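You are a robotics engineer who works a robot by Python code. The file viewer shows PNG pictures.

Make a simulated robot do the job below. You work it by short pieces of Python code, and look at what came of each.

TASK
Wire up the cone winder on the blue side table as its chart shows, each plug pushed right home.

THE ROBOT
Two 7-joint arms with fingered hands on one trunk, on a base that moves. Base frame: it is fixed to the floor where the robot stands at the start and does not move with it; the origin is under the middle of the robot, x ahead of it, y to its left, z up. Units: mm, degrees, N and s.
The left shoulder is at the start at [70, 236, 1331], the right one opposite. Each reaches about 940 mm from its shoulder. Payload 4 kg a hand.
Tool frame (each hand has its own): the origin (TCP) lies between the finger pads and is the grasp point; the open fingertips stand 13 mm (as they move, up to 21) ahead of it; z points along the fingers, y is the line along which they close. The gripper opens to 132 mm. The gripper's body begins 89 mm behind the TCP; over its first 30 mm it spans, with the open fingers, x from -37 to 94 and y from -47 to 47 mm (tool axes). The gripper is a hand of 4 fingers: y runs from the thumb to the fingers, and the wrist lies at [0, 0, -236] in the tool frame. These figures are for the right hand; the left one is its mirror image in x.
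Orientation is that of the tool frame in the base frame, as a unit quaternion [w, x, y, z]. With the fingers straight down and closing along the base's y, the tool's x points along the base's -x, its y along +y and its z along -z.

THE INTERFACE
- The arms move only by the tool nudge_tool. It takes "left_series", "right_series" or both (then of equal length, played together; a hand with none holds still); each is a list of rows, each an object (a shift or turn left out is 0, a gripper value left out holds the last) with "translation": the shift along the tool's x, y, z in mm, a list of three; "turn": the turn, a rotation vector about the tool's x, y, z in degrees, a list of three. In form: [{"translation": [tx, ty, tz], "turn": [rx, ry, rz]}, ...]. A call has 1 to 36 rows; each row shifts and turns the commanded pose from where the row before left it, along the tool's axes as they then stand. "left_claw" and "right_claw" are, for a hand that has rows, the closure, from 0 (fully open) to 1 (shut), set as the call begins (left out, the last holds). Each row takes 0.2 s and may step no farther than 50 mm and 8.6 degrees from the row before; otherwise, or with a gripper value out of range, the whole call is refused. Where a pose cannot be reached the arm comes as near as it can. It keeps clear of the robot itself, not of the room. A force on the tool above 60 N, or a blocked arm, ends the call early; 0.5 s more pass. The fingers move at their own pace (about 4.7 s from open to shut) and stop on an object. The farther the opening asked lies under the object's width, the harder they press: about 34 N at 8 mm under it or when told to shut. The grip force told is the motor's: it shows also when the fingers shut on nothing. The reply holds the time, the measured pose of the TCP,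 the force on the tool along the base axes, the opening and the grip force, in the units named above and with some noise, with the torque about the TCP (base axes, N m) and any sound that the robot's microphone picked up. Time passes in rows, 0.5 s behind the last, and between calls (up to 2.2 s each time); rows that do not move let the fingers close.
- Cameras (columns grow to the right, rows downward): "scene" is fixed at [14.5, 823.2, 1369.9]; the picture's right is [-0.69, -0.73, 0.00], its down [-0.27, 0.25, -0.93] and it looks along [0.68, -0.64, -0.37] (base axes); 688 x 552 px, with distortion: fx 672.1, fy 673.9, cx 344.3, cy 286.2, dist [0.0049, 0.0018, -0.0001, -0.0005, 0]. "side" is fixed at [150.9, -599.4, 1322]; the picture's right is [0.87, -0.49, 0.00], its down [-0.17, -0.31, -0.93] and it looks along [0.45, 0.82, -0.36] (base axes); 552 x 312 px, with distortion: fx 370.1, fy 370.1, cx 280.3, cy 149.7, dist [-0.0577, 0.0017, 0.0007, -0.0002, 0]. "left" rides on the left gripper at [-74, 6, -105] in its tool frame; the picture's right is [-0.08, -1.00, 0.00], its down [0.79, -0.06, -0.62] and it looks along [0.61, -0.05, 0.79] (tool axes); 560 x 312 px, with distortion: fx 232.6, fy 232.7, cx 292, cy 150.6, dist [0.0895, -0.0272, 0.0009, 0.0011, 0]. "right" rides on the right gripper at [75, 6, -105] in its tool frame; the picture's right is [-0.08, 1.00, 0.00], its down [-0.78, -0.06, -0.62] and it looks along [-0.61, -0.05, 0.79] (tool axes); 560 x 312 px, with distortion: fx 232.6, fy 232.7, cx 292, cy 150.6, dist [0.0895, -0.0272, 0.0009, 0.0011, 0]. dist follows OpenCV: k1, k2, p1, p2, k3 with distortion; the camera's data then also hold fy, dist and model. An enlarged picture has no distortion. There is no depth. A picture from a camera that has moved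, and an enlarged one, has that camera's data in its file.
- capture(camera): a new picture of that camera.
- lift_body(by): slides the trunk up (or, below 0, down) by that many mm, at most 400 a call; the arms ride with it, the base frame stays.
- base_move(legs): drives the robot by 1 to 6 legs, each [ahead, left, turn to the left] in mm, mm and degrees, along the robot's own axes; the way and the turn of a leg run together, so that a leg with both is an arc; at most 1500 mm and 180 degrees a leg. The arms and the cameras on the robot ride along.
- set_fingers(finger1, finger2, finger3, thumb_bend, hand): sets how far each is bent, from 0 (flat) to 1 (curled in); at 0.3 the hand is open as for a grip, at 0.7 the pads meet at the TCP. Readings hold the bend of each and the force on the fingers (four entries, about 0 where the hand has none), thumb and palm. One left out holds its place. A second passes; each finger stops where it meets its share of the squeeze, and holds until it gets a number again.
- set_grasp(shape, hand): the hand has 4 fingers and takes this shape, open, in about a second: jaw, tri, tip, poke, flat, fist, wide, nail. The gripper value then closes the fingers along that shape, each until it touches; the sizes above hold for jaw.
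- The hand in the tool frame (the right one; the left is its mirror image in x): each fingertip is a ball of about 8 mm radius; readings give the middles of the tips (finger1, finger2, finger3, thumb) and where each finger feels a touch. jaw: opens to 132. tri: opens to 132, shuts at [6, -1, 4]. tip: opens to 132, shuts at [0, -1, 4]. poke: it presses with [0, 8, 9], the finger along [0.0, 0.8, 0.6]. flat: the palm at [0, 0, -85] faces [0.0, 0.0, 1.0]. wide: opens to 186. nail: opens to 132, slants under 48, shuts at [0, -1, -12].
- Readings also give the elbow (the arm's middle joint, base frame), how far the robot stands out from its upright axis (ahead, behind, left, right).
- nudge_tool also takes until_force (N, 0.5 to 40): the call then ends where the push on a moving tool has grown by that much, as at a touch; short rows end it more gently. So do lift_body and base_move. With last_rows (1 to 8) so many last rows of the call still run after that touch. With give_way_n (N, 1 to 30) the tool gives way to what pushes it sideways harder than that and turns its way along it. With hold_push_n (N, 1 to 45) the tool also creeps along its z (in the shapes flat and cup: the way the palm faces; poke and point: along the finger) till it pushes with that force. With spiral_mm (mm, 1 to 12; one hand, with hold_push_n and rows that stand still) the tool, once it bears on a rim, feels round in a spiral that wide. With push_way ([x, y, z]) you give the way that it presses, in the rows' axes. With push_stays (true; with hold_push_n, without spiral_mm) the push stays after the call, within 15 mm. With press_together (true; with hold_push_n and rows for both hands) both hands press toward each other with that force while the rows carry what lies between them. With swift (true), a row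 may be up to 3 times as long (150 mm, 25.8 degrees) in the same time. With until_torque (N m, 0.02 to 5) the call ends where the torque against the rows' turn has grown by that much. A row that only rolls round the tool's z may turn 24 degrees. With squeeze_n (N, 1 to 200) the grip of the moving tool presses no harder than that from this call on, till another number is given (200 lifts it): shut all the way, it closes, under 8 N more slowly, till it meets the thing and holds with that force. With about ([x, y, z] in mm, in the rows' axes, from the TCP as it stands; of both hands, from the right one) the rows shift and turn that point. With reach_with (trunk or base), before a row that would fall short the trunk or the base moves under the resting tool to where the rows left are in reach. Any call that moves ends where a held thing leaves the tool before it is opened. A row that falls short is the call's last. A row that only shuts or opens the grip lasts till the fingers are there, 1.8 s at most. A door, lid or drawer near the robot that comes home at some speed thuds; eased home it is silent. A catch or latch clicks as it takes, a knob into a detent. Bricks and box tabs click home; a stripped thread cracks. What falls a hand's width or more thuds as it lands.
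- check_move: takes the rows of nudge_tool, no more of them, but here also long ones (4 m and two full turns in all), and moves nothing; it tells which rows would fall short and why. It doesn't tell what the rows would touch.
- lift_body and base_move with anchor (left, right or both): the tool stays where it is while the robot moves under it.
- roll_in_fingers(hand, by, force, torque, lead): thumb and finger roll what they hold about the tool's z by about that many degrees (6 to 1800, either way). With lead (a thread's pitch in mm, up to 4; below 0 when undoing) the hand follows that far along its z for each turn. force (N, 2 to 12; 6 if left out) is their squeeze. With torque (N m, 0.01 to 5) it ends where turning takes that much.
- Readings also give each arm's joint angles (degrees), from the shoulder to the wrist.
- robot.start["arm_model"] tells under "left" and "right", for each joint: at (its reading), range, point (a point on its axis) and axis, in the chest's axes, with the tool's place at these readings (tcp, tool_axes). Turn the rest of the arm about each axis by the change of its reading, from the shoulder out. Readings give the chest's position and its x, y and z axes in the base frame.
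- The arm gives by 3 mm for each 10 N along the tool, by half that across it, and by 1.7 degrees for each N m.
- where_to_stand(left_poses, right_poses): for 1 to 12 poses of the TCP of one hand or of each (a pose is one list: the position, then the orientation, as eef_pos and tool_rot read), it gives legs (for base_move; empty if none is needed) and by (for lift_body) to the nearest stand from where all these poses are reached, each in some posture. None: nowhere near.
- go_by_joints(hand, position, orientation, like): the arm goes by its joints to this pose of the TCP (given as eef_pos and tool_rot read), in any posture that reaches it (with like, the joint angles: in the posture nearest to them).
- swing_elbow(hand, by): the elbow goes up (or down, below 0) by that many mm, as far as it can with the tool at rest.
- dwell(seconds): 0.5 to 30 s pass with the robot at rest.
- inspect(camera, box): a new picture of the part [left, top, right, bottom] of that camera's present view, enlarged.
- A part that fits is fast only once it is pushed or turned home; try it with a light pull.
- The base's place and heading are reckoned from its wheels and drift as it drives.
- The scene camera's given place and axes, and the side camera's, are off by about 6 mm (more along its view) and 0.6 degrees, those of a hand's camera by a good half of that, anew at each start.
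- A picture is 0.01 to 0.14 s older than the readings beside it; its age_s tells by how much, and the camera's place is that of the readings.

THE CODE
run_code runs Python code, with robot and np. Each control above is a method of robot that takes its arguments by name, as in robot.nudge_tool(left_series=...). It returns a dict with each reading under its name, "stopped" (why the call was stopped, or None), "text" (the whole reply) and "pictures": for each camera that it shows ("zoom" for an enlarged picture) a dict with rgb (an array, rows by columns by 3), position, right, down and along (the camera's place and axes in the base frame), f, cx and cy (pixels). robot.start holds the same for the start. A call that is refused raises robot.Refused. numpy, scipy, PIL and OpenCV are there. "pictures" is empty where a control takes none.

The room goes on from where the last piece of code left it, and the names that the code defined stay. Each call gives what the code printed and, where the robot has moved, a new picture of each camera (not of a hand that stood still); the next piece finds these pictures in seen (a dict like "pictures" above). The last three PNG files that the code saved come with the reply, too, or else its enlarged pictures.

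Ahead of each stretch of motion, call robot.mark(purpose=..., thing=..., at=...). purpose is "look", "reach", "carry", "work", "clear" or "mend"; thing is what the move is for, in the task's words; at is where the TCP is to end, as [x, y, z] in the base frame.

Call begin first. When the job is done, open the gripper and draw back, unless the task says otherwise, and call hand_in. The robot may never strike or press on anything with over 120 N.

Request:
begin()

```text
The code runs in /workdir/runs/start0.
t: 0.0
left_eef_pos: [396.8, 396.4, 1141.5]
left_tool_rot: [-0.002, 0.0, 1.0, 0.0]
left_ft_force: [0.6, 1.0, 0.1]
left_moment: [0.02, -0.01, 0.01]
left_width: 131.4
left_finger_force: 0.2
left_shape: jaw
left_bend: [0.3, 0.3, 0.3, 0.3]
left_finger forces: [0.0, 0.0, 0.1, 0.1, 0.0, 0.0]
left_fingertips: [[-23.3, 74.1, 5.2], [0.1, 74.0, 4.5], [23.5, 74.2, 5.2], [0.9, -75.6, 3.8]]
left_joint angles: [-11.0, 123.6, 14.4, 125.9, -70.1, 26.7, -131.7]
left_elbow: [138.1, 518.9, 1517.0]
right_eef_pos: [410.3, -15.2, 1177.8]
right_tool_rot: [-0.001, 0.0, 1.0, -0.001]
right_ft_force: [-0.5, 0.7, 0.4]
right_moment: [0.01, 0.04, 0.01]
right_width: 131.9
right_finger_force: 0.0
right_shape: jaw
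right_bend: [0.3, 0.3, 0.3, 0.3]
right_finger forces: [0.0, 0.0, 0.0, 0.1, 0.0, 0.0]
right_fingertips: [[23.2, 73.7, 4.7], [-0.4, 73.6, 4.6], [-23.1, 74.7, 4.9], [-0.4, -75.2, 4.5]]
right_joint angles: [119.6, 16.3, -92.5, 113.6, -83.7, 28.2, 98.3]
right_elbow: [366.3, -302.8, 1495.6]
trunk travel left (down, up): [-810.0, 130.0]
robot x, y, heading: [-0.9, 0.0, -0.2]
stands out: [497.0, 288.0, 608.0, 359.0]
chest position: [3.6, 3.3, 1329.4]
chest axes: [[1.0, 0.0, -0.0029], [0.0, 1.0, -0.0014], [0.0029, 0.0014, 1.0]]
at 0 s; pictures: scene, right, left, side
```

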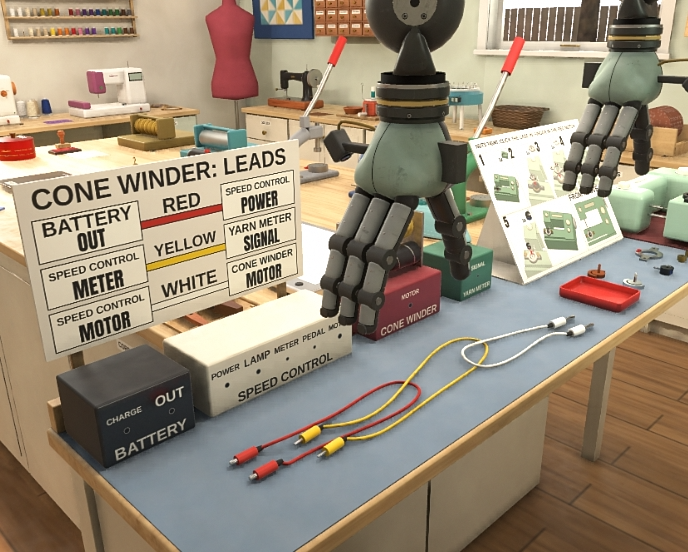

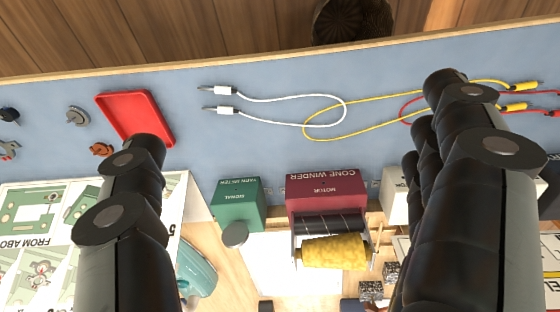

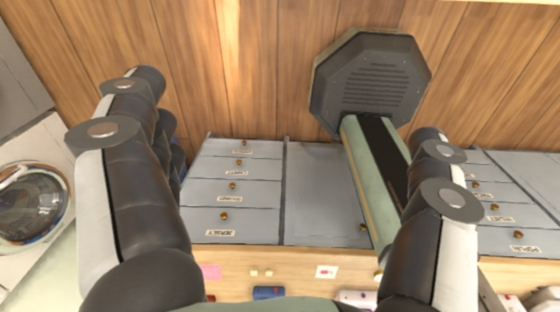

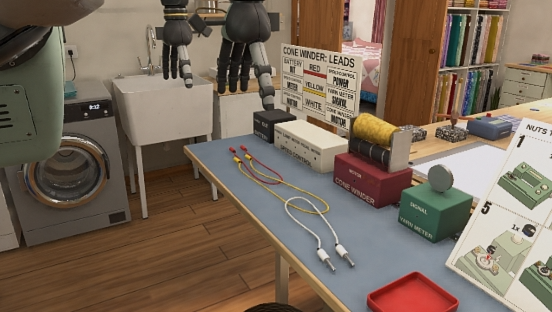

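```python
from PIL import Image
import cv2, json
def sv(p,name): Image.fromarray(np.asarray(p['rgb']).astype(np.uint8)).save(name)
print(robot.start.keys())
print(robot.start['arm_model'])
for k,p in robot.start['pictures'].items():
    print(k,{a:(b if a!='rgb' else b.shape) for a,b in p.items()})
z1=robot.inspect(camera='scene',box=[40,280,380,480])['pictures']['zoom']; sv(z1,'z1.png')
print({a:(b if a!='rgb' else b.shape) for a,b in z1.items()})
z2=robot.inspect(camera='scene',box=[330,200,620,380])['pictures']['zoom']; sv(z2,'z2.png')
z3=robot.inspect(camera='scene',box=[0,130,320,370])['pictures']['zoom']; sv(z3,'z3.png')
```

```text
dict_keys(['stopped', 'text', 't', 'left_eef_pos', 'left_tool_rot', 'left_ft_force', 'left_moment', 'left_width', 'left_finger_force', 'left_shape', 'left_bend', 'left_finger forces', 'left_fingertips', 'left_joint angles', 'left_elbow', 'right_eef_pos', 'right_tool_rot', 'right_ft_force', 'right_moment', 'right_width', 'right_finger_force', 'right_shape', 'right_bend', 'right_finger forces', 'right_fingertips', 'right_joint angles', 'right_elbow', 'trunk travel left (down, up)', 'robot x, y, heading', 'stands out', 'chest position', 'chest axes', 'pictures', 'arm_model'])
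{'left': {'at': [-11.0, 123.61, 14.45, 125.88, -70.1, 26.74, -131.67], 'range': [[-66.0, 170.0], [-23.0, 147.0], [-147.0, 147.0], [2.0, 144.0], [-84.0, 84.0], [-115.0, 115.0], [-172.0, 172.0]], 'point': [[66.2, 160.4, 0.7], [66.2, 233.6, 0.8], [77.0, 320.3, 57.6], [133.4, 518.3, 190.8], [362.0, 369.0, 120.5], [388.7, 392.6, 50.6], [388.9, 392.7, -4.4]], 'axis': [[0.0, -1.0, -0.0014], [0.9822, 0.0003, -0.188], [-0.104, -0.832, -0.5449], [0.0935, 0.5373, -0.8382], [-0.6646, -0.5932, -0.4543], [-0.6653, 0.7466, -0.0017], [-0.0048, -0.002, 1.0]], 'slides': [False, False, False, False, False, False, False], 'tcp': [389.8, 393.1, -185.7], 'tool_axes': [[-1.0, -0.0006, -0.0049], [-0.0006, 1.0, 0.002], [0.0048, 0.002, -1.0]]}, 'right': {'at': [119.58, 16.28, -92.49, 113.6, -83.66, 28.25, 98.29], 'range': [[-66.0, 170.0], [-23.0, 147.0], [-147.0, 147.0], [2.0, 144.0], [-84.0, 84.0], [-115.0, 115.0], [-172.0, 172.0]], 'point': [[66.2, -164.1, 0.2], [66.2, -237.4, 0.1], [153.0, -266.7, 49.7], [364.0, -304.9, 168.6], [365.8, -23.3, 156.6], [402.8, -17.8, 87.6], [403.1, -17.7, 32.6]], 'axis': [[0.0, -1.0, -0.0014], [0.4961, 0.0012, -0.8683], [0.8335, -0.2811, 0.4758], [-0.485, 0.0404, 0.8736], [0.8697, 0.1263, 0.4771], [-0.1441, 0.9896, 0.0007], [0.0042, 0.0013, -1.0]], 'slides': [False, False, False, False, False, False, False], 'tcp': [403.8, -17.5, -148.7], 'tool_axes': [[-1.0, 0.0001, -0.0042], [0.0001, 1.0, 0.0013], [0.0042, 0.0013, -1.0]]}}
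scene {'position': array([  14.5,  823.2, 1369.9]), 'right': array([-0.685 , -0.7285,  0.    ]), 'down': array([-0.2698,  0.2537, -0.9289]), 'along': array([ 0.6767, -0.6363, -0.3703]), 'f': 672.1, 'cx': 344.3, 'cy': 286.2, 'fy': 673.9, 'dist': array([ 0.0049,  0.0018, -0.0001, -0.0005,  0.    ]), 'model': 'radial', 'age_s': 0.022, 'rgb': (552, 688, 3)}
right {'position': array([ 336. ,   -9.1, 1282.9]), 'right': array([ 0.077 ,  0.997 , -0.0018]), 'down': array([ 0.7848, -0.0595,  0.6169]), 'along': array([ 0.615, -0.049, -0.787]), 'f': 232.6, 'cx': 292.0, 'cy': 150.6, 'fy': 232.7, 'dist': array([ 0.0895, -0.0272,  0.0009,  0.0011,  0.    ]), 'model': 'radial', 'age_s': 0.046, 'rgb': (312, 560, 3)}
left {'position': array([ 471.8,  404.5, 1244.3]), 'right': array([ 0.0787, -0.9969,  0.0024]), 'down': array([-0.7842, -0.0604,  0.6175]), 'along': array([-0.6155, -0.0504, -0.7866]), 'f': 232.6, 'cx': 292.0, 'cy': 150.6, 'fy': 232.7, 'dist': array([ 0.0895, -0.0272,  0.0009,  0.0011,  0.    ]), 'model': 'radial', 'age_s': 0.049, 'rgb': (312, 560, 3)}
side {'position': array([ 150.9, -599.4, 1322. ]), 'right': array([ 0.874 , -0.4859,  0.    ]), 'down': array([-0.1734, -0.3119, -0.9341]), 'along': array([ 0.4539,  0.8164, -0.3569]), 'f': 370.1, 'cx': 280.3, 'cy': 149.7, 'fy': 370.1, 'dist': array([-0.0577,  0.0017,  0.0007, -0.0002,  0.    ]), 'model': 'radial', 'age_s': 0.05, 'rgb': (312, 552, 3)}
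{'position': array([  14.5,  823.2, 1369.9]), 'right': array([-0.685 , -0.7285,  0.    ]), 'down': array([-0.2698,  0.2537, -0.9289]), 'along': array([ 0.6767, -0.6363, -0.3703]), 'f': 1362.2, 'cx': 615.6, 'cy': 84.3, 'age_s': 0.022, 'rgb': (548, 688, 3)}
at 0 s; pictures: z1.png, z2.png, z3.png
```

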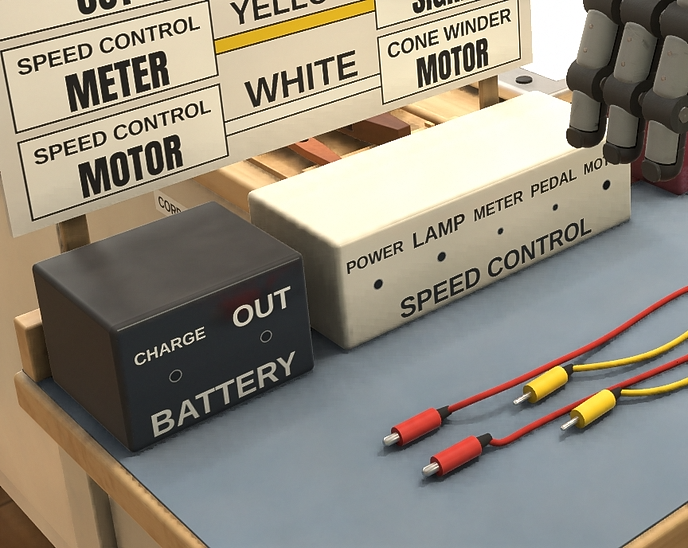

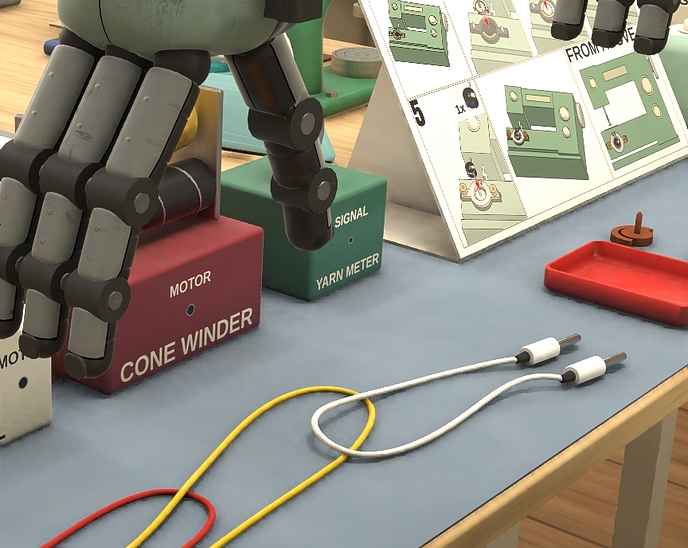

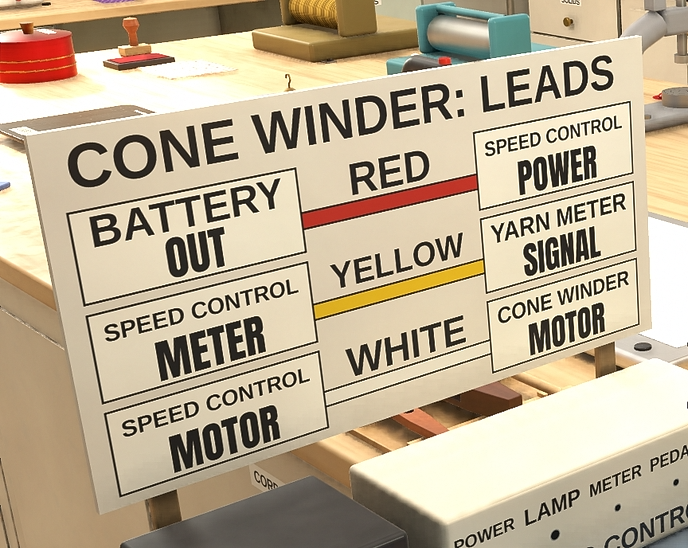

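```python
def insp(cam,box,name=None):
    z=robot.inspect(camera=cam,box=box)['pictures']['zoom']
    if name: sv(z,name)
    return z
s1=insp('side',[210,100,360,200],'z1.png')
s2=insp('side',[270,140,480,280],'z2.png')
r1=insp('right',[180,60,400,220],'z3.png')
for z in (s1,s2,r1): print(z['rgb'].shape,z['f'],z['cx'],z['cy'])
```

```text
(315, 552, 3) 1159.0 260.9 156.4
(315, 552, 3) 811.6 62.7 21.6
(312, 560, 3) 458.3 284.0 176.2
at 0 s; pictures: z1.png, z2.png, z3.png
```

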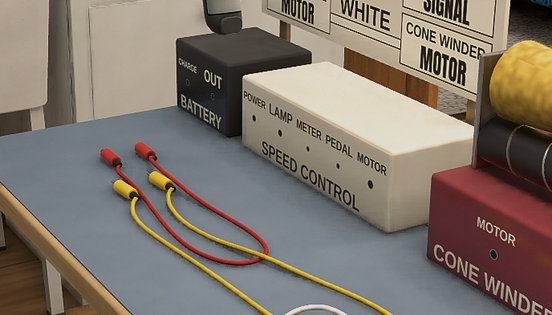

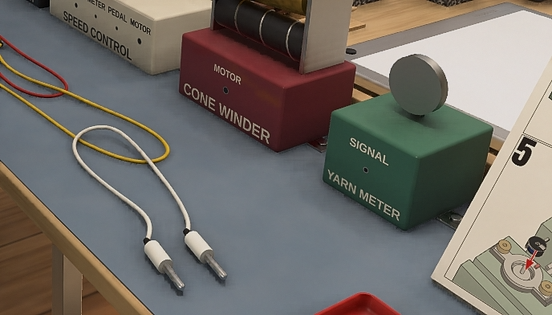

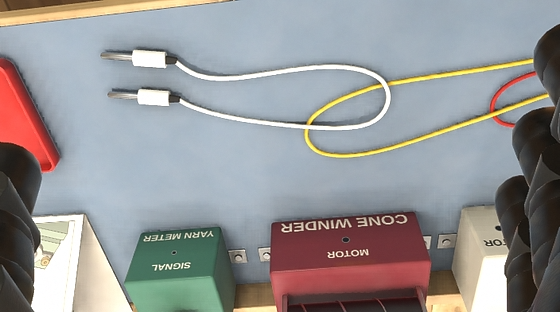

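```python
from scipy.spatial.transform import Rotation as Rot
def ray(p,u,v):
    fy=p.get('fy',p['f'])
    if 'dist' in p and p['dist'] is not None:
        K=np.array([[p['f'],0,p['cx']],[0,fy,p['cy']],[0,0,1]])
        x,y=cv2.undistortPoints(np.array([[[u,v]]],float),K,np.array(p['dist'],float))[0,0]
    else:
        x=(u-p['cx'])/p['f']; y=(v-p['cy'])/fy
    d=np.array(p['right'])*x+np.array(p['down'])*y+np.array(p['along'])
    return np.array(p['position'],float),d/np.linalg.norm(d)
def tri(*rs):
    A=np.zeros((3,3));b=np.zeros(3)
    for o,d in rs:
        M=np.eye(3)-np.outer(d,d);A+=M;b+=M@o
    X=np.linalg.solve(A,b)
    return X,[round(float(np.linalg.norm(np.cross(X-o,d))),1) for o,d in rs]
def onz(p,u,v,z):
    o,d=ray(p,u,v); return o+d*(z-o[2])/d[2]
def proj(p,X):
    X=np.atleast_2d(X)-p['position']
    c=np.stack([X@p['right'],X@p['down'],X@p['along']],1)
    fy=p.get('fy',p['f'])
    K=np.array([[p['f'],0,p['cx']],[0,fy,p['cy']],[0,0,1]])
    uv,_=cv2.projectPoints(c,np.zeros(3),np.zeros(3),K,np.array(p.get('dist',np.zeros(5)),float))
    return uv[:,0].squeeze()
np.set_printoptions(precision=1,suppress=True)
A1=insp('scene',[205,400,365,500],'z1.png')
A2=insp('scene',[100,350,250,470],'z2.png')
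A3=insp('scene',[205,310,360,430],'z3.png')
for z in (A1,A2,A3): print(z['rgb'].shape,z['f'],z['cx'],z['cy'])
print(tri(ray(z1,378,284),ray(s1,253,118)))
print(tri(ray(z1,606,185),ray(s1,370.5,184.5)))
print(tri(ray(z2,191,309.5),ray(s1,493,255),ray(r1,346,239)))
print(tri(ray(z2,350.5,240),ray(s2,366,170),ray(r1,174.5,253)))
print(tri(ray(z2,541,351),ray(s2,198,246),ray(r1,154,97)))
print(tri(ray(z2,586,370),ray(s2,157,256),ray(r1,149,58)))
print(tri(ray(z1,419,425),ray(s1,145,151)))
print(tri(ray(z1,458,454),ray(s1,110,157)))
print(tri(ray(z1,546,383),ray(s1,160,181)))
print(tri(ray(z1,594,407),ray(s1,124,189)))
```

```text
(548, 688, 3) 2891.3 598.6 -428.7
(548, 688, 3) 3078.7 1118.5 -291.3
(548, 688, 3) 2984.1 618.2 -97.2
(array([694.2, 401.7, 923.2]), [6.9, 6.9])
(array([699.8, 192.3, 922.8]), [6.4, 6.4])
(array([703.7,  27.8, 924.9]), [7.8, 3.8, 4.6])
(array([ 709.1, -166.2,  925.5]), [8.4, 2.8, 6.3])
(array([ 529.5, -150.4,  894. ]), [9.0, 3.9, 5.5])
(array([ 491.1, -144.8,  893.9]), [8.8, 3.9, 5.1])
(array([589.5, 446.9, 890.5]), [7.6, 7.6])
(array([550.7, 447.6, 891.1]), [7.4, 7.4])
(array([569.8, 364.8, 890.6]), [6.8, 6.8])
(array([530. , 361.1, 891.5]), [7.0, 7.0])
at 0 s; pictures: z1.png, z2.png, z3.png
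```

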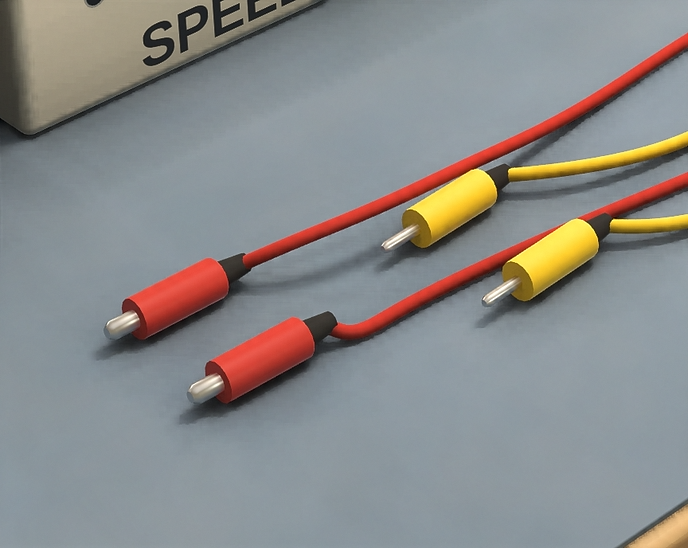

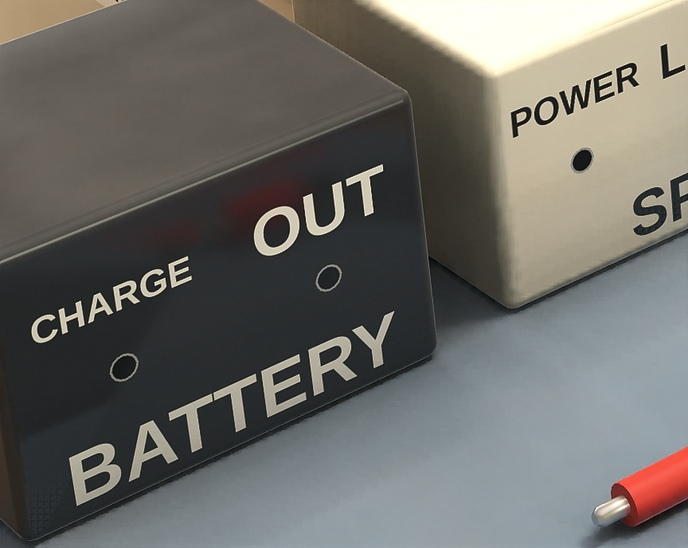

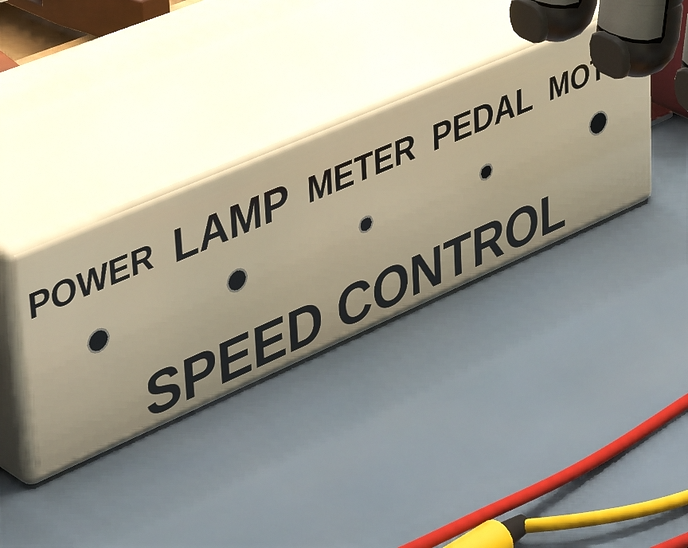

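```python
H1=insp('scene',[305,190,485,345],'z1.png')
H2=insp('scene',[550,90,680,210],'z2.png')
H3=insp('side',[150,10,300,120],'z3.png')
for z in (H1,H2,H3): print(z['rgb'].shape,z['f'],z['cx'],z['cy'])
def Rq(q): return Rot.from_quat([q[1],q[2],q[3],q[0]]).as_matrix()
def qR(R):
    q=Rot.from_matrix(R).as_quat(); return [q[3],q[0],q[1],q[2]]
st=robot.start
for h in ('left','right'):
    R=Rq(st[h+'_tool_rot']);P=np.array(st[h+'_eef_pos'])
    T=np.array(st[h+'_fingertips'])@R.T+P
    print(h,T)
    for z in (H1,H2,H3): print(proj(z,T).tolist())
```

```text
(548, 688, 3) 2381.4 164.3 339.8
(548, 688, 3) 3078.7 -895.3 895.7
(315, 552, 3) 1036.0 433.4 397.7
left [[ 420.1  470.5 1136.2]
 [ 396.7  470.4 1137. ]
 [ 373.3  470.6 1136.4]
 [ 395.9  320.8 1137.7]]
[[79.36390402722435, 413.7230816512547], [144.30747223339827, 439.0222602669022], [212.0698061813577, 471.64458466953295], [540.1252295066602, 287.16896740759245]]
[[-1005.1063150547511, 991.2685695304098], [-921.1465588456524, 1023.9756247097135], [-833.5426714157445, 1066.1501229621613], [-409.4290274283385, 827.6580246736185]]
[[155.7542772704462, 195.92722100259422], [132.74253069998474, 197.11754478128825], [109.32580587025944, 199.6847709525707], [173.3373042353369, 222.09205623733737]]
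right [[ 387.1   58.5 1173. ]
 [ 410.7   58.4 1173.1]
 [ 433.4   59.5 1172.7]
 [ 410.7  -90.4 1173.4]]
[[1050.0058164758154, 12.265377027418026], [986.5623540793072, 0.06746373722904764], [925.9084299389492, -9.579209905533276], [1182.1993808375803, -63.545425191118625]]
[[249.75017938359474, 472.25965241215755], [167.72977639370242, 456.49005652465246], [89.31571901110385, 444.0187311933463], [420.6514671137393, 374.2506170589163]]
[[265.2032266133775, 238.81452764472726], [297.9729492739176, 235.18145779880484], [327.9048636731882, 232.04543835710984], [397.6087662191496, 282.8060272191365]]
at 0 s; pictures: z1.png, z2.png, z3.png
```

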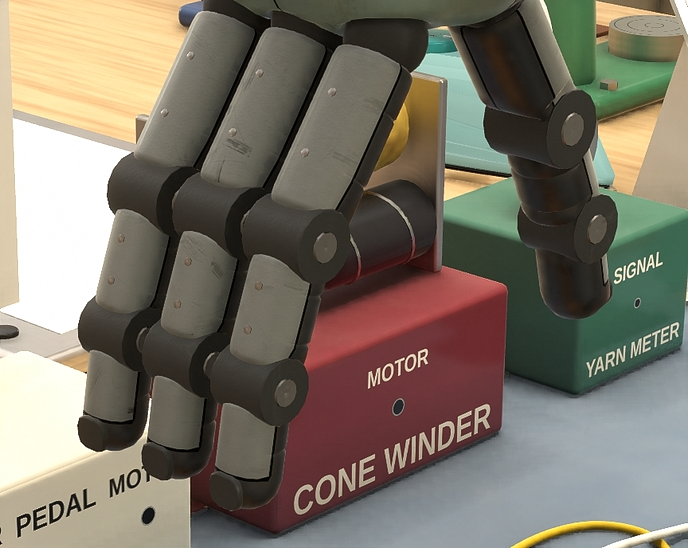

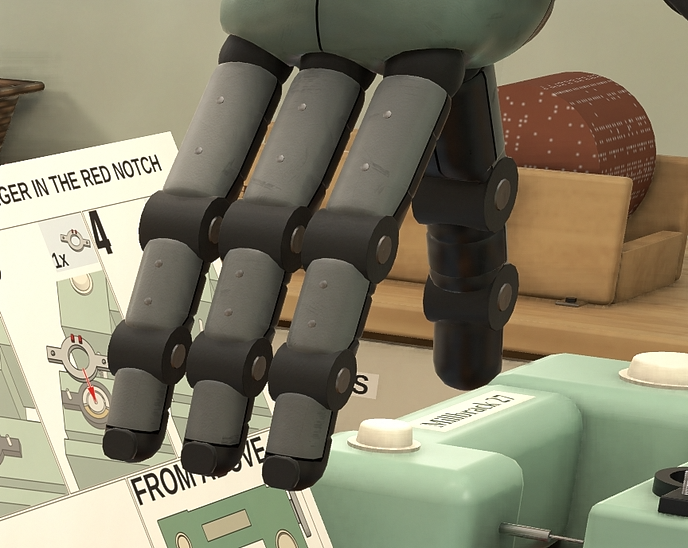

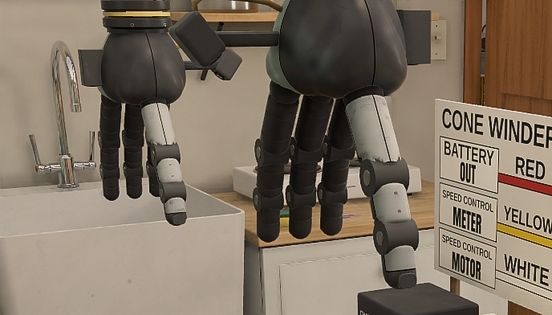

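```python
from scipy.optimize import least_squares
from PIL import ImageDraw
OBS=[]   # (cam, picture, name or fixed xyz, u, v, sigma_px)
CAL={c:np.zeros(6) for c in ('scene','side','right','left')}
def corr(cam,p,c=None):
    c=CAL[cam] if c is None else c
    R=np.stack([p['right'],p['down'],p['along']],1)
    U,_,Vt=np.linalg.svd(R);R=U@Vt
    R2=R@Rot.from_rotvec(np.radians(c[3:])).as_matrix()
    q=dict(p); q['position']=np.array(p['position'])+R@c[:3]
    q['right'],q['down'],q['along']=R2.T
    return q
def tips(st,h):
    return np.array(st[h+'_fingertips'])@Rq(st[h+'_tool_rot']).T+np.array(st[h+'_eef_pos'])
TL=tips(st,'left');TR=tips(st,'right')
for X,uv in zip(TL,[(113,420),(177,448),(248,478),(576,287)]): OBS.append(('scene',H1,X,*uv,5))
for X,uv in zip(TR,[(296,463),(214,450),(135,437),(469,364)]): OBS.append(('scene',H2,X,*uv,5))
for X,uv in zip(TL[1:],[(135,191),(111,193),(176,217)]): OBS.append(('side',H3,X,*uv,1.5))
for X,uv in zip(TR,[(268,230),(300,227),(331,223),(401,274)]): OBS.append(('side',H3,X,*uv,2))
PT={'CHARGE':np.array([690,542,923.]),'OUT':np.array([691,490,923.]),'POWER':np.array([694,402,923.]),'LAMP':np.array([695,350,923.]),'METER':np.array([697,297,923.]),'PEDAL':np.array([698,245,923.]),'SMOTOR':np.array([700,192,923.]),'WMOTOR':np.array([704,28,923.]),'SIGNAL':np.array([709,-166,923.])}
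tmp=[('scene',A2,'CHARGE',124,368,1),('scene',A2,'OUT',328.5,277.5,1),('scene',A2,'POWER',582,160,1),('scene',A3,'LAMP',237,280,1),('scene',A3,'METER',366,224,1),('scene',A3,'PEDAL',486,172,1),('scene',A3,'SMOTOR',598.5,123,1),('scene',H1,'WMOTOR',398.5,407,1),('scene',H1,'SIGNAL',637,303,1),
('side',s1,'POWER',253,118,1),('side',s1,'LAMP',279,133,1),('side',s1,'METER',307,149,1),('side',s1,'PEDAL',338,166,1),('side',s1,'SMOTOR',370.5,184.5,1),('side',s1,'WMOTOR',493,255,1),('side',s2,'SIGNAL',366,170,1),('side',s1,'OUT',212,97,2),('side',s1,'CHARGE',188,82,2),
('right',r1,'WMOTOR',346,239,1),('right',r1,'SIGNAL',174.5,253,1)]
PRI={'scene':[4,4,8,.45,.45,.45],'side':[4,4,8,.45,.45,.45],'right':[2.2,2.2,4,.25,.25,.25],'left':[2.2,2.2,4,.25,.25,.25]}
def BA(obs,show=True):
    cams=list(CAL); names=sorted({o[2] for o in obs if isinstance(o[2],str)})
    x0=np.concatenate([CAL[c] for c in cams]+[PT[n] for n in names])
    def res(x):
        C={c:x[6*i:6*i+6] for i,c in enumerate(cams)}
        P={n:x[24+3*i:27+3*i] for i,n in enumerate(names)}
        r=[];cache={}
        for cam,p,n,u,v,s in obs:
            if id(p) not in cache: cache[id(p)]=corr(cam,p,C[cam])
            r.append((proj(cache[id(p)],P[n] if isinstance(n,str) else n)-[u,v])/s)
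        for c in cams: r.append(C[c]/PRI[c])
        for n in names: r.append((P[n]-PT[n])/200)
        return np.concatenate(r)
    so=least_squares(res,x0,diff_step=None,x_scale='jac')
    x=so.x
    for i,c in enumerate(cams): CAL[c]=x[6*i:6*i+6]
    for i,n in enumerate(names): PT[n]=x[24+3*i:27+3*i]
    if show:
        for c in cams: print(c,np.round(CAL[c],2).tolist())
        for n in names: print(n,PT[n])
        r=so.fun[:2*len(obs)].reshape(-1,2); print('rms',np.sqrt((r**2).mean()),'max',np.abs(r).max())
    return so
so=BA(OBS+tmp)
SZ={'scene':(688,552),'side':(552,312),'right':(560,312),'left':(560,312)}
def zoomat(cam,X,k=6,base=None):
    if base is None: base=robot.start['pictures'][cam] if cam in('scene','side') else robot.capture(camera=cam)['pictures'][cam]
    u,v=proj(corr(cam,base),X); W,H=SZ[cam]; w,h=W/k/2,H/k/2
    u=min(max(u,w),W-w); v=min(max(v,h),H-h)
    return insp(cam,[int(round(a)) for a in (u-w,v-h,u+w,v+h)])
def crop(p,uv,r=25,s=4):
    M=np.array([[s,0,(r-uv[0])*s],[0,s,(r-uv[1])*s]],float)
    return cv2.warpAffine(np.asarray(p['rgb']).astype(np.uint8),M,(2*r*s,2*r*s),flags=cv2.INTER_CUBIC)
ZS={};rows=[]
for cam in ('scene','side'):
    row=[]
    for n in list(PT)[:9]:
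        z=zoomat(cam,PT[n]);uv=proj(corr(cam,z),PT[n]);ZS[cam,n]=(z,uv)
        c=crop(z,uv,25,3) if cam=='scene' else crop(z,uv,15,5)
        cv2.drawMarker(c,(75,75),(255,0,0),cv2.MARKER_CROSS,8,1);row.append(c)
    rows.append(np.hstack(row))
Image.fromarray(np.vstack(rows)).save('m.png')
```

```text
scene [-3.15, -0.77, 6.54, 0.05, -0.48, 0.42]
side [-1.06, 3.5, -1.26, -0.13, -0.02, -0.15]
right [0.97, -1.83, 2.38, 0.24, 0.14, 0.09]
left [-0.0, -0.0, -0.0, 0.0, -0.0, -0.0]
CHARGE [692.7 552.5 919.7]
LAMP [701.1 355.6 919.8]
METER [702.8 303.5 919.5]
OUT [694.2 492.6 920. ]
PEDAL [704.9 251.  919. ]
POWER [699.4 407.7 920.1]
SIGNAL [ 717.4 -162.9  917.7]
SMOTOR [706.5 198.8 918.8]
WMOTOR [711.   32.9 918.2]
rms 0.2784878432935857 max 1.1418719441681635
at 0 s; pictures: m.png
```

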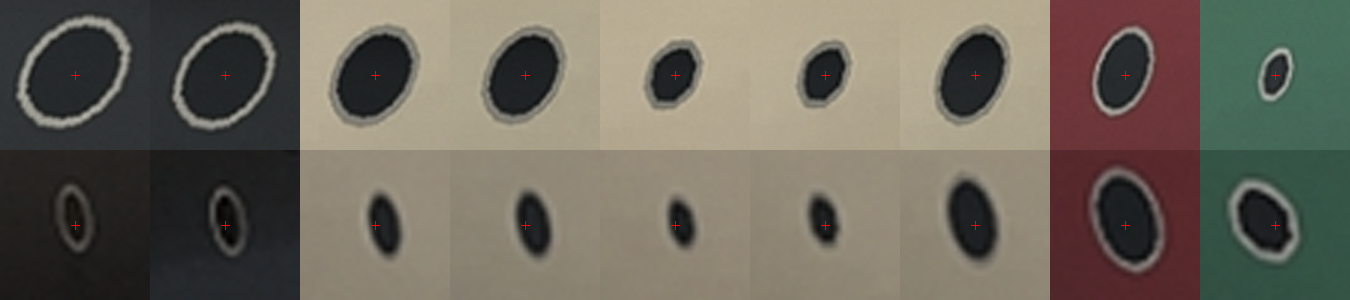

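```python
SN=list(PT)[:9]
for n,c in zip(SN,[(74,73),(74,75),(75,76),(73,75),(74,74.5),(74.5,74),(73.5,74.5),(73.5,72.5),(76,74)]):
    z,uv=ZS['scene',n]; OBS.append(('scene',z,n,*(uv+(np.array(c)-75)/3),0.7))
for n,c in zip(SN,[(75,68),(78,71),(85,74),(84,74),(82,73.5),(74,70.5),(73,70),(77,70),(64,71)]):
    z,uv=ZS['side',n]; OBS.append(('side',z,n,*(uv+(np.array(c)-75)/5),0.5))
OBS+= [('right',r1,'WMOTOR',346,239,1),('right',r1,'SIGNAL',174.5,253,1)]
so=BA(OBS)
def cr(cam,p,u,v): return ray(corr(cam,p),u,v)
PL={}
PL['W1']=tri(cr('scene',z2,541,351),cr('side',s2,198,246),cr('right',r1,154,97))
PL['W2']=tri(cr('scene',z2,586,370),cr('side',s2,157,256),cr('right',r1,149,58))
PL['R1']=tri(cr('scene',z1,419,425),cr('side',s1,145,151))
PL['R2']=tri(cr('scene',z1,458,454),cr('side',s1,110,157))
PL['Y1']=tri(cr('scene',z1,546,383),cr('side',s1,160,181))
PL['Y2']=tri(cr('scene',z1,594,407),cr('side',s1,124,189))
print(PL)
Wc=(PL['W1'][0]+PL['W2'][0])/2
B1=zoomat('scene',Wc);B2=zoomat('side',Wc);B3=zoomat('right',Wc,5)
sv(B1,'z1.png');sv(B2,'z2.png');sv(B3,'z3.png')
```

```text
scene [-3.23, -0.8, 6.64, 0.06, -0.48, 0.45]
side [-0.76, 3.03, -1.09, -0.16, -0.05, -0.16]
right [1.07, -1.74, 2.64, 0.23, 0.16, 0.12]
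left [0.0, -0.0, -0.0, -0.0, -0.0, 0.0]
CHARGE [692.6 552.6 920.3]
LAMP [701.8 355.4 919.7]
METER [703.3 303.3 919.5]
OUT [694.4 492.6 920.2]
PEDAL [704.8 251.2 919.3]
POWER [700.2 407.4 919.9]
SIGNAL [ 716.9 -162.3  918.1]
SMOTOR [706.3 199.2 919.2]
WMOTOR [711.1  33.  918.6]
rms 0.2934812245022784 max 1.2203243854701402
{'W1': (array([ 535.7, -146.9,  886.6]), [0.6, 0.4, 0.7]), 'W2': (array([ 496.9, -141.2,  886.7]), [1.1, 0.6, 1.1]), 'R1': (array([594.5, 452.4, 887.2]), [0.0, 0.0]), 'R2': (array([555.5, 452.9, 887.7]), [0.2, 0.2]), 'Y1': (array([575.1, 370.6, 886.9]), [0.6, 0.6]), 'Y2': (array([535.3, 366.8, 887.6]), [0.5, 0.5])}
at 0 s; pictures: z1.png, z2.png, z3.png
```

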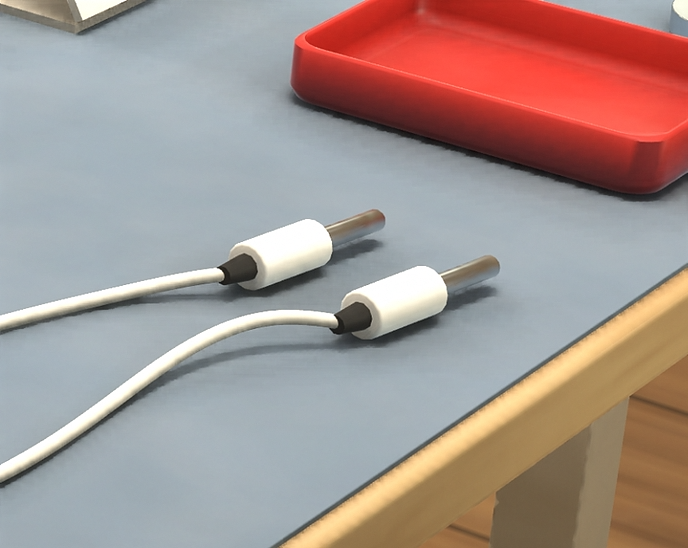

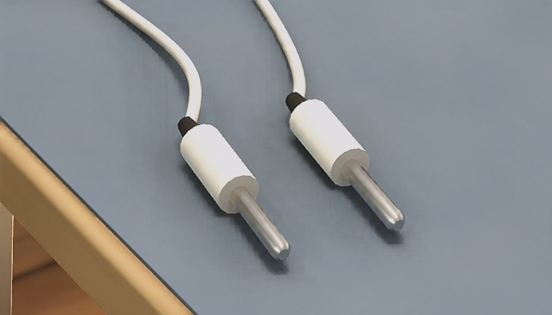

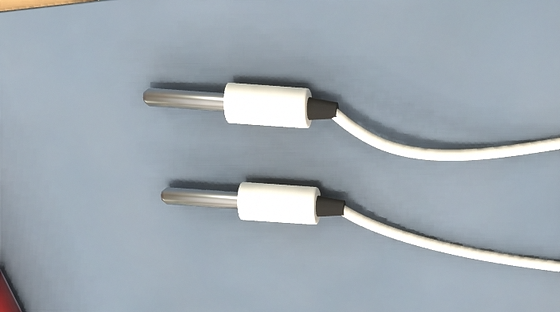

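```python
for n in ('W1','W2'):
    for k in 'tfrb': PT[n+k]=PL[n][0].copy()
OBS+=[('scene',B1,'W1t',383,217.5,2),('scene',B1,'W1r',243,268,1.5),('scene',B1,'W1b',223,274.5,1.5),
('side',B2,'W1t',399,225,1.5),('side',B2,'W1f',350.5,167.5,1),('side',B2,'W1b',294,99,1.5),
('right',B3,'W1t',161,196,1),('right',B3,'W1f',239.5,201,1),('right',B3,'W1r',318,206,1),('right',B3,'W1b',344,207.5,1),
('scene',B1,'W2t',497,264,2),('scene',B1,'W2r',356.5,316,1.5),('scene',B1,'W2b',337,322.5,1.5),
('side',B2,'W2t',283,254,1.5),('side',B2,'W2f',238.5,194.5,1),('side',B2,'W2b',186,123,1.5),
('right',B3,'W2t',143,97,1),('right',B3,'W2f',225.5,103,1),('right',B3,'W2r',308.5,108,1),('right',B3,'W2b',336,110,1)]
so=BA(OBS)
for n in ('W1','W2'):
    d=PT[n+'t']-PT[n+'b'];print(n,[np.linalg.norm(PT[n+a]-PT[n+b]).round(1) for a,b in('tf','fr','rb')],np.degrees(np.arctan2(d[1],d[0])))
print('dia',40*np.linalg.norm(PT['W2f']-B2['position'])/B2['f'], 46*((PT['W2r']-B1['position'])@B1['along'])/B1['f'])
a=corr('scene',A1)
for n,uvs in {'R1':[(107,331),(134.5,318.5),(245,263)],'R2':[(190,394),(219,382),(331,321)],'Y1':[(383,247),(416.5,228),(505,174)],'Y2':[(484,301),(518,281),(606,224)]}.items():
    P=[onz(a,*uv,887) for uv in uvs];d=P[0]-P[2]
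    print(n,P,np.linalg.norm(P[0]-P[1]),np.linalg.norm(P[2]-P[1]),np.degrees(np.arctan2(d[1],d[0])))
def onx(p,u,v,P0,n):
    o,d=ray(p,u,v);return o+d*((P0-o)@n)/(d@n)
dd=PT['POWER']-PT['SMOTOR'];nrm=np.array([dd[1],-dd[0],0]);nrm/=np.linalg.norm(nrm);print(nrm*1000,np.degrees(np.arctan2(nrm[1],nrm[0])))
a=corr('scene',A2)
print('battery corner top/bottom',onx(a,408,92,PT['OUT'],nrm),onx(a,436,358,PT['OUT'],nrm),'speed',onx(a,497,75,PT['POWER'],nrm),onx(a,514,309,PT['POWER'],nrm))
a=corr('side',s2)
print('winder',onx(a,277,92,PT['WMOTOR'],nrm),onx(a,274,153,PT['WMOTOR'],nrm),'meter',onx(a,413,158,PT['SIGNAL'],nrm),onx(a,405,231,PT['SIGNAL'],nrm))
a=corr('scene',robot.start['pictures']['scene'])
print('edge',onz(a,345,550,880),onz(a,686,292,880),onz(a,185,550,880),onz(a,48,430,880))
b=corr('side',robot.start['pictures']['side'])
print('chart',tri(ray(a,12,186),ray(b,282,44)),tri(ray(a,299,140),ray(b,363,55)),tri(ray(a,303,274),ray(b,357,133)))
print('tray',onz(b,366,297,895),onz(b,414,271,895),onz(b,460,300,895))
print('card',onz(b,446,266,880))
```

```text
scene [-2.78, -0.97, 5.17, 0.03, -0.52, 0.42]
side [-0.02, 2.72, 0.83, -0.17, -0.12, -0.15]
right [2.33, -1.49, 5.1, 0.19, 0.17, 0.36]
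left [-0.0, -0.0, 0.0, 0.0, -0.0, 0.0]
CHARGE [692.1 553.6 920.2]
LAMP [701.4 356.2 919.6]
METER [702.9 304.1 919.5]
OUT [694.  493.5 920.1]
PEDAL [704.4 252.1 919.3]
POWER [699.8 408.2 919.8]
SIGNAL [ 716.5 -161.2  918.3]
SMOTOR [705.9 200.  919.2]
W1b [ 540.8 -121.6  886.1]
W1f [ 534.4 -159.8  886.7]
W1r [ 540.  -131.4  885.1]
W1t [ 529.9 -188.7  886.5]
W2b [ 502.  -115.7  886.6]
W2f [ 495.6 -153.9  887. ]
W2r [ 501.1 -125.5  885.4]
W2t [ 491.2 -182.6  886.6]
WMOTOR [710.8  33.9 918.7]
rms 0.3334071923229394 max 1.247088057731825
W1 [np.float64(29.2), np.float64(29.0), np.float64(9.9)] -99.21398894033517
W2 [np.float64(29.0), np.float64(29.0), np.float64(9.9)] -99.13422908390265
dia 13.005308276903765 12.745073197743856
R1 [array([594.4, 477.4, 887. ]), array([593.9, 468.8, 887. ]), array([593.7, 431.5, 887. ])] 8.640072731514863 37.303816203906884 89.16852857630433
R2 [array([556.5, 476.9, 887. ]), array([555.3, 468.4, 887. ]), array([555.7, 430.5, 887. ])] 8.592391109757566 37.869692773246214 89.05216219696496
Y1 [array([572.8, 398.5, 887. ]), array([573.4, 385.7, 887. ]), array([576.5, 349.2, 887. ])] 12.842747088635738 36.65015722128204 94.32021796172972
Y2 [array([533.6, 394.3, 887. ]), array([534.1, 381.4, 887. ]), array([537.1, 345. , 887. ])] 12.907547202819554 36.586020665831995 94.06824938511589
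[999.6  29.6   0. ] 1.6956644330716604
battery corner top/bottom [694.9 463.5 965.2] [694.9 463.8 880.4] speed [699.  433.6 957.5] [699.  435.4 882. ]
winder [713.  -42.6 948.6] [713.2 -47.5 878.7] meter [ 717.8 -206.5  953.8] [ 718.  -211.4  881. ]
edge [406.2 468.7 880. ] [ 447.8 -454.6  880. ] [515.9 583.9 880. ] [824.3 602.6 880. ]
chart (array([ 815.5,  591.1, 1198.4]), [0.0, 0.0]) (array([ 825.9,  169.8, 1200.3]), [3.1, 3.1]) (array([826.6, 171.2, 982.3]), [2.5, 2.5])
tray [ 489.7 -267.1  895. ] [ 604.1 -260.6  895. ] [ 613.9 -346.8  895. ]
card [ 682.4 -268.5  880. ]
at 0 s; pictures: none, as the robot has not moved
```

```python
robot.mark(purpose='reach',thing='first plug of the white lead',at=[537,-143,885])
r=robot.set_grasp(shape='nail',hand='right');print(r['text'])
H2b=insp('scene',[510,60,688,210],'z2.png')
```

```text
t: 0.9
left_eef_pos: [396.7, 396.1, 1141.4]
left_tool_rot: [-0.002, 0.0, 1.0, -0.001]
left_ft_force: [0.1, -0.1, -0.1]
left_moment: [0.01, 0.03, 0.01]
left_width: 131.4
left_finger_force: 0.1
left_shape: jaw
left_bend: [0.3, 0.3, 0.3, 0.3]
left_finger forces: [0.0, 0.0, 0.0, 0.0, 0.0, 0.0]
left_fingertips: [[-23.3, 74.1, 5.2], [0.1, 74.0, 4.5], [23.5, 74.2, 5.2], [0.9, -75.6, 3.8]]
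left_joint angles: [-11.1, 123.6, 14.5, 125.9, -70.1, 26.8, -131.7]
left_elbow: [138.1, 518.9, 1517.0]
right_eef_pos: [410.3, -15.4, 1178.2]
right_tool_rot: [-0.001, 0.0, 1.0, -0.001]
right_ft_force: [-1.2, -0.5, 0.3]
right_moment: [-0.02, 0.0, 0.04]
right_width: 132.0
right_finger_force: 0.1
right_shape: nail
right_bend: [0.04, 0.3, 0.04, 0.25]
right_finger forces: [0.0, 0.0, 0.0, 0.0, 0.0, 0.0]
right_fingertips: [[23.0, 100.1, -10.5], [-0.4, 73.6, 4.6], [-23.0, 99.5, -10.8], [-0.5, -75.5, 3.8]]
right_joint angles: [119.6, 16.3, -92.5, 113.5, -83.7, 28.4, 98.2]
right_elbow: [368.5, -304.1, 1500.2]
trunk travel left (down, up): [-810.0, 130.0]
robot x, y, heading: [-0.9, 0.0, -0.2]
stands out: [497.0, 288.0, 608.0, 359.0]
chest position: [3.6, 3.3, 1329.4]
chest axes: [[1.0, 0.0, -0.0029], [0.0, 1.0, -0.0014], [0.0029, 0.0014, 1.0]]
at 1 s; pictures: scene, side, z2.png
```

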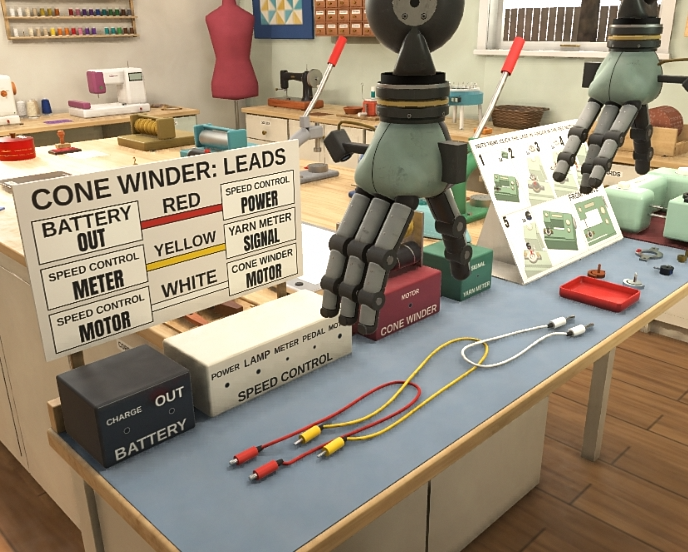

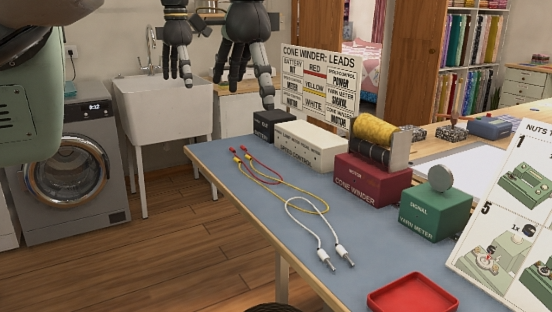

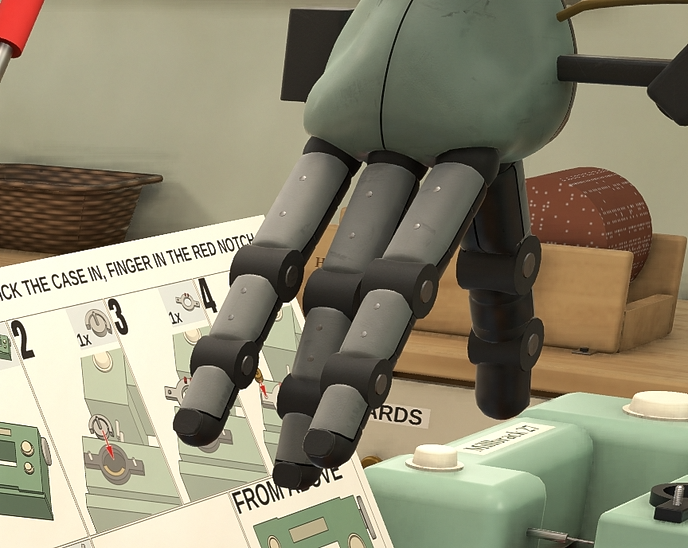

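```python
C1=insp('side',[320,105,430,215],'z1.png')
C2=insp('right',[265,160,400,280],'z2.png')
C3=insp('side',[180,0,300,115],'z3.png')
for z in (C1,C2,C3): print(z['rgb'].shape,z['f'],z['cx'],z['cy'])
```

```text
(315, 552, 3) 1046.6 5.6 127.9
(312, 560, 3) 620.5 174.5 -24.5
(315, 552, 3) 993.0 385.7 407.6
at 1 s; pictures: z1.png, z2.png, z3.png
```

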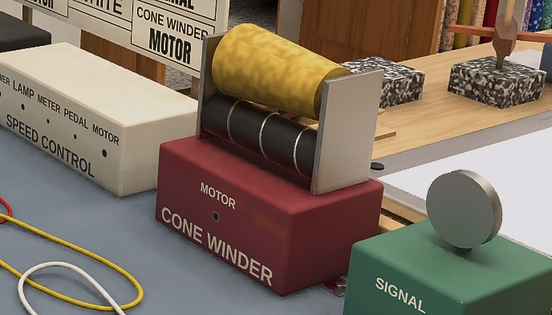

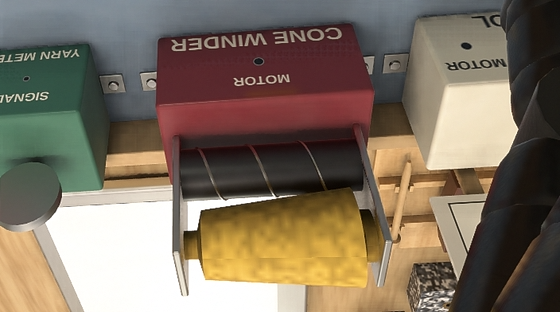

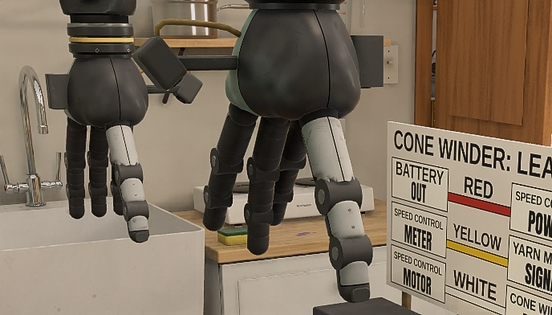

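```python
print('plate front bottom',tri(cr('side',C1,314,195),cr('right',C2,174,136)))
print('plate front top',tri(cr('side',C1,327,80),cr('right',C2,178,252)))
print('left plate front top',tri(cr('side',C1,205,37),cr('right',C2,387,241)))
print('box top corners',tri(cr('side',C1,290,207),cr('right',C2,158,105)),tri(cr('side',C1,160,143),cr('right',C2,373,88)))
print('speed corner',tri(cr('side',C1,123,126),cr('right',C2,436,78)))
Rr=Rq(r['right_tool_rot']);Pr=np.array(r['right_eef_pos']);a=corr('side',C3)
for uv in [(188,104),(200,86),(157,92),(133,60),(158,36),(384,87),(384,36),(360,100)]:
    print(uv,Rr.T@(onx(a,*uv,Pr,np.array([0,1.,0]))-Pr))
Z=np.array([0,0,1.])
LAST=r
CMD={h:(np.array(r[h+'_eef_pos']),Rq(r[h+'_tool_rot'])) for h in('left','right')}
def pose(h,r=None):
    r=r or LAST; return np.array(r[h+'_eef_pos'],float),Rq(r[h+'_tool_rot'])
def hd(deg): return np.array([np.cos(np.radians(deg)),np.sin(np.radians(deg)),0])
def gR(h,head,a,roll=0):
    u=hd(head);a=np.radians(a)
    z=u*np.sin(a)-Z*np.cos(a); x=(u*np.cos(a)+Z*np.sin(a))*(-1 if h=='right' else 1)
    R=np.stack([x,np.cross(z,x),z],1)
    return Rot.from_rotvec(u*np.radians(roll)*(1 if h=='right' else -1)).as_matrix()@R   # roll>0 lifts the finger side
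def rows_from(start,poses):
    P,R=start;out=[]
    for P2,R2 in poses:
        out.append({'translation':(R.T@(P2-P)).tolist(),'turn':np.degrees(Rot.from_matrix(R.T@R2).as_rotvec()).tolist()});P,R=P2,R2
    return out
from math import comb
def path(start,P1,R1,via=(),vmax=35,wmax=7,n=None,rspan=(0,1)):
    P0,R0=start;C=[P0]+[np.array(v,float) for v in via]+[np.array(P1,float)];k=len(C)-1
    t=np.linspace(0,1,400);B=sum(comb(k,i)*((1-t)**(k-i)*t**i)[:,None]*C[i] for i in range(k+1))
    s=np.r_[0,np.cumsum(np.linalg.norm(np.diff(B,axis=0),axis=1))]+t*1e-6;L=s[-1]
    rv=Rot.from_matrix(R0.T@R1).as_rotvec();ang=np.degrees(np.linalg.norm(rv))
    n=n or int(max(2,np.ceil(1.3*max(L/vmax,ang/wmax/(rspan[1]-rspan[0])))))
    out=[]
    for i in range(1,n+1):
        x=i/n;e=0.4*x+0.6*(3*x*x-2*x**3)
        er=np.clip((e-rspan[0])/(rspan[1]-rspan[0]),0,1)
        out.append((np.array([np.interp(e*L,s,B[:,j]) for j in range(3)]),R0@Rot.from_rotvec(rv*er).as_matrix()))
    return out
def brief(h,r=None):
    r=r or LAST
    print('t',r['t'],'stop',r['stopped'],'| pos',r[h+'_eef_pos'],'cmd',CMD[h][0],'F',r[h+'_ft_force'],'M',r[h+'_moment'],'w',r[h+'_width'],'grip',r[h+'_finger_force'],'ff',r[h+'_finger forces'])
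    ex=[l for l in r['text'].split('\n') if l.split(':')[0] not in robot.start]
    print('   ',' / '.join(ex))
def run(h,poses,claw=None,**kw):
    global LAST
    a={h+'_series':rows_from(CMD[h],poses)}
    if claw is not None: a[h+'_claw']=claw
    LAST=robot.nudge_tool(**a,**kw)
    CMD[h]=poses[-1] if not(LAST['stopped'] or 'hold_push_n' in kw or 'give_way_n' in kw) else pose(h)
    brief(h);return LAST
def chk(h,poses,start=None):
    print(robot.check_move(**{h+'_series':rows_from(start or CMD[h],poses)})['text'])
uW=hd(-99.2);G=PT['W1f']-18*uW;print(G)
for a_ in (0,30):
    Rg=gR('right',-99.2,a_)
    ps=path(CMD['right'],G+[0,0,60],Rg)
    print(len(ps));chk('right',ps+[(G,Rg),(G+[0,0,60],Rg),(np.array([640,30,920.]),gR('right',1.7,a_,25)),(np.array([690,33,920.]),gR('right',1.7,a_,25)),(np.array([690,200,920.]),gR('right',1.7,a_,25))])
```

```text
plate front bottom (array([749.1, -39.6, 960.3]), [0.1, 0.1])
plate front top (array([ 750.6,  -37.2, 1058. ]), [0.5, 0.5])
left plate front top (array([ 743.6,  103.8, 1059.3]), [0.6, 0.6])
box top corners (array([712.5, -49.2, 960.5]), [1.6, 1.6]) (array([708.6, 116. , 958.2]), [1.1, 1.1])
speed corner (array([697.5, 160.1, 962. ]), [1.4, 1.4])
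(188, 104) [ 68.7  -0.2 -97.6]
(200, 86) [  60.7   -0.2 -107.4]
(157, 92) [  86.5   -0.2 -104.7]
(133, 60) [  98.9   -0.2 -122.1]
(158, 36) [  83.5   -0.3 -134.7]
(384, 87) [ -61.7   -0.2 -104. ]
(384, 36) [ -61.6   -0.3 -134.5]
(360, 100) [-44.3  -0.2 -96.5]
[ 537.3 -142.   886.7]
19
right hand would fall short: row 24 (row 24: joint 2, 3 at its end (1 is at the shoulder); short by 63.0 mm and 0.0 degrees; no clear posture reaches the last pose from here; it does with the base 100.0 mm ahead and 0.0 to the left; it does with the tool turned by [22.0, -19.0, -9.0] degrees about the base axes; with reach_with the robot looks for a place from which the rows are in reach)
right fingertips at the last pose, as now bent (base frame): [[664.0, 286.0, 973.0], [687.0, 269.0, 949.0], [710.0, 287.0, 973.0], [691.0, 133.0, 886.0]]
20
every row is in reach
right fingertips at the last pose, as now bent (base frame): [[662.0, 291.0, 962.0], [690.0, 269.0, 950.0], [702.0, 283.0, 983.0], [693.0, 133.0, 887.0]]
at 1 s; pictures: scene, side
```

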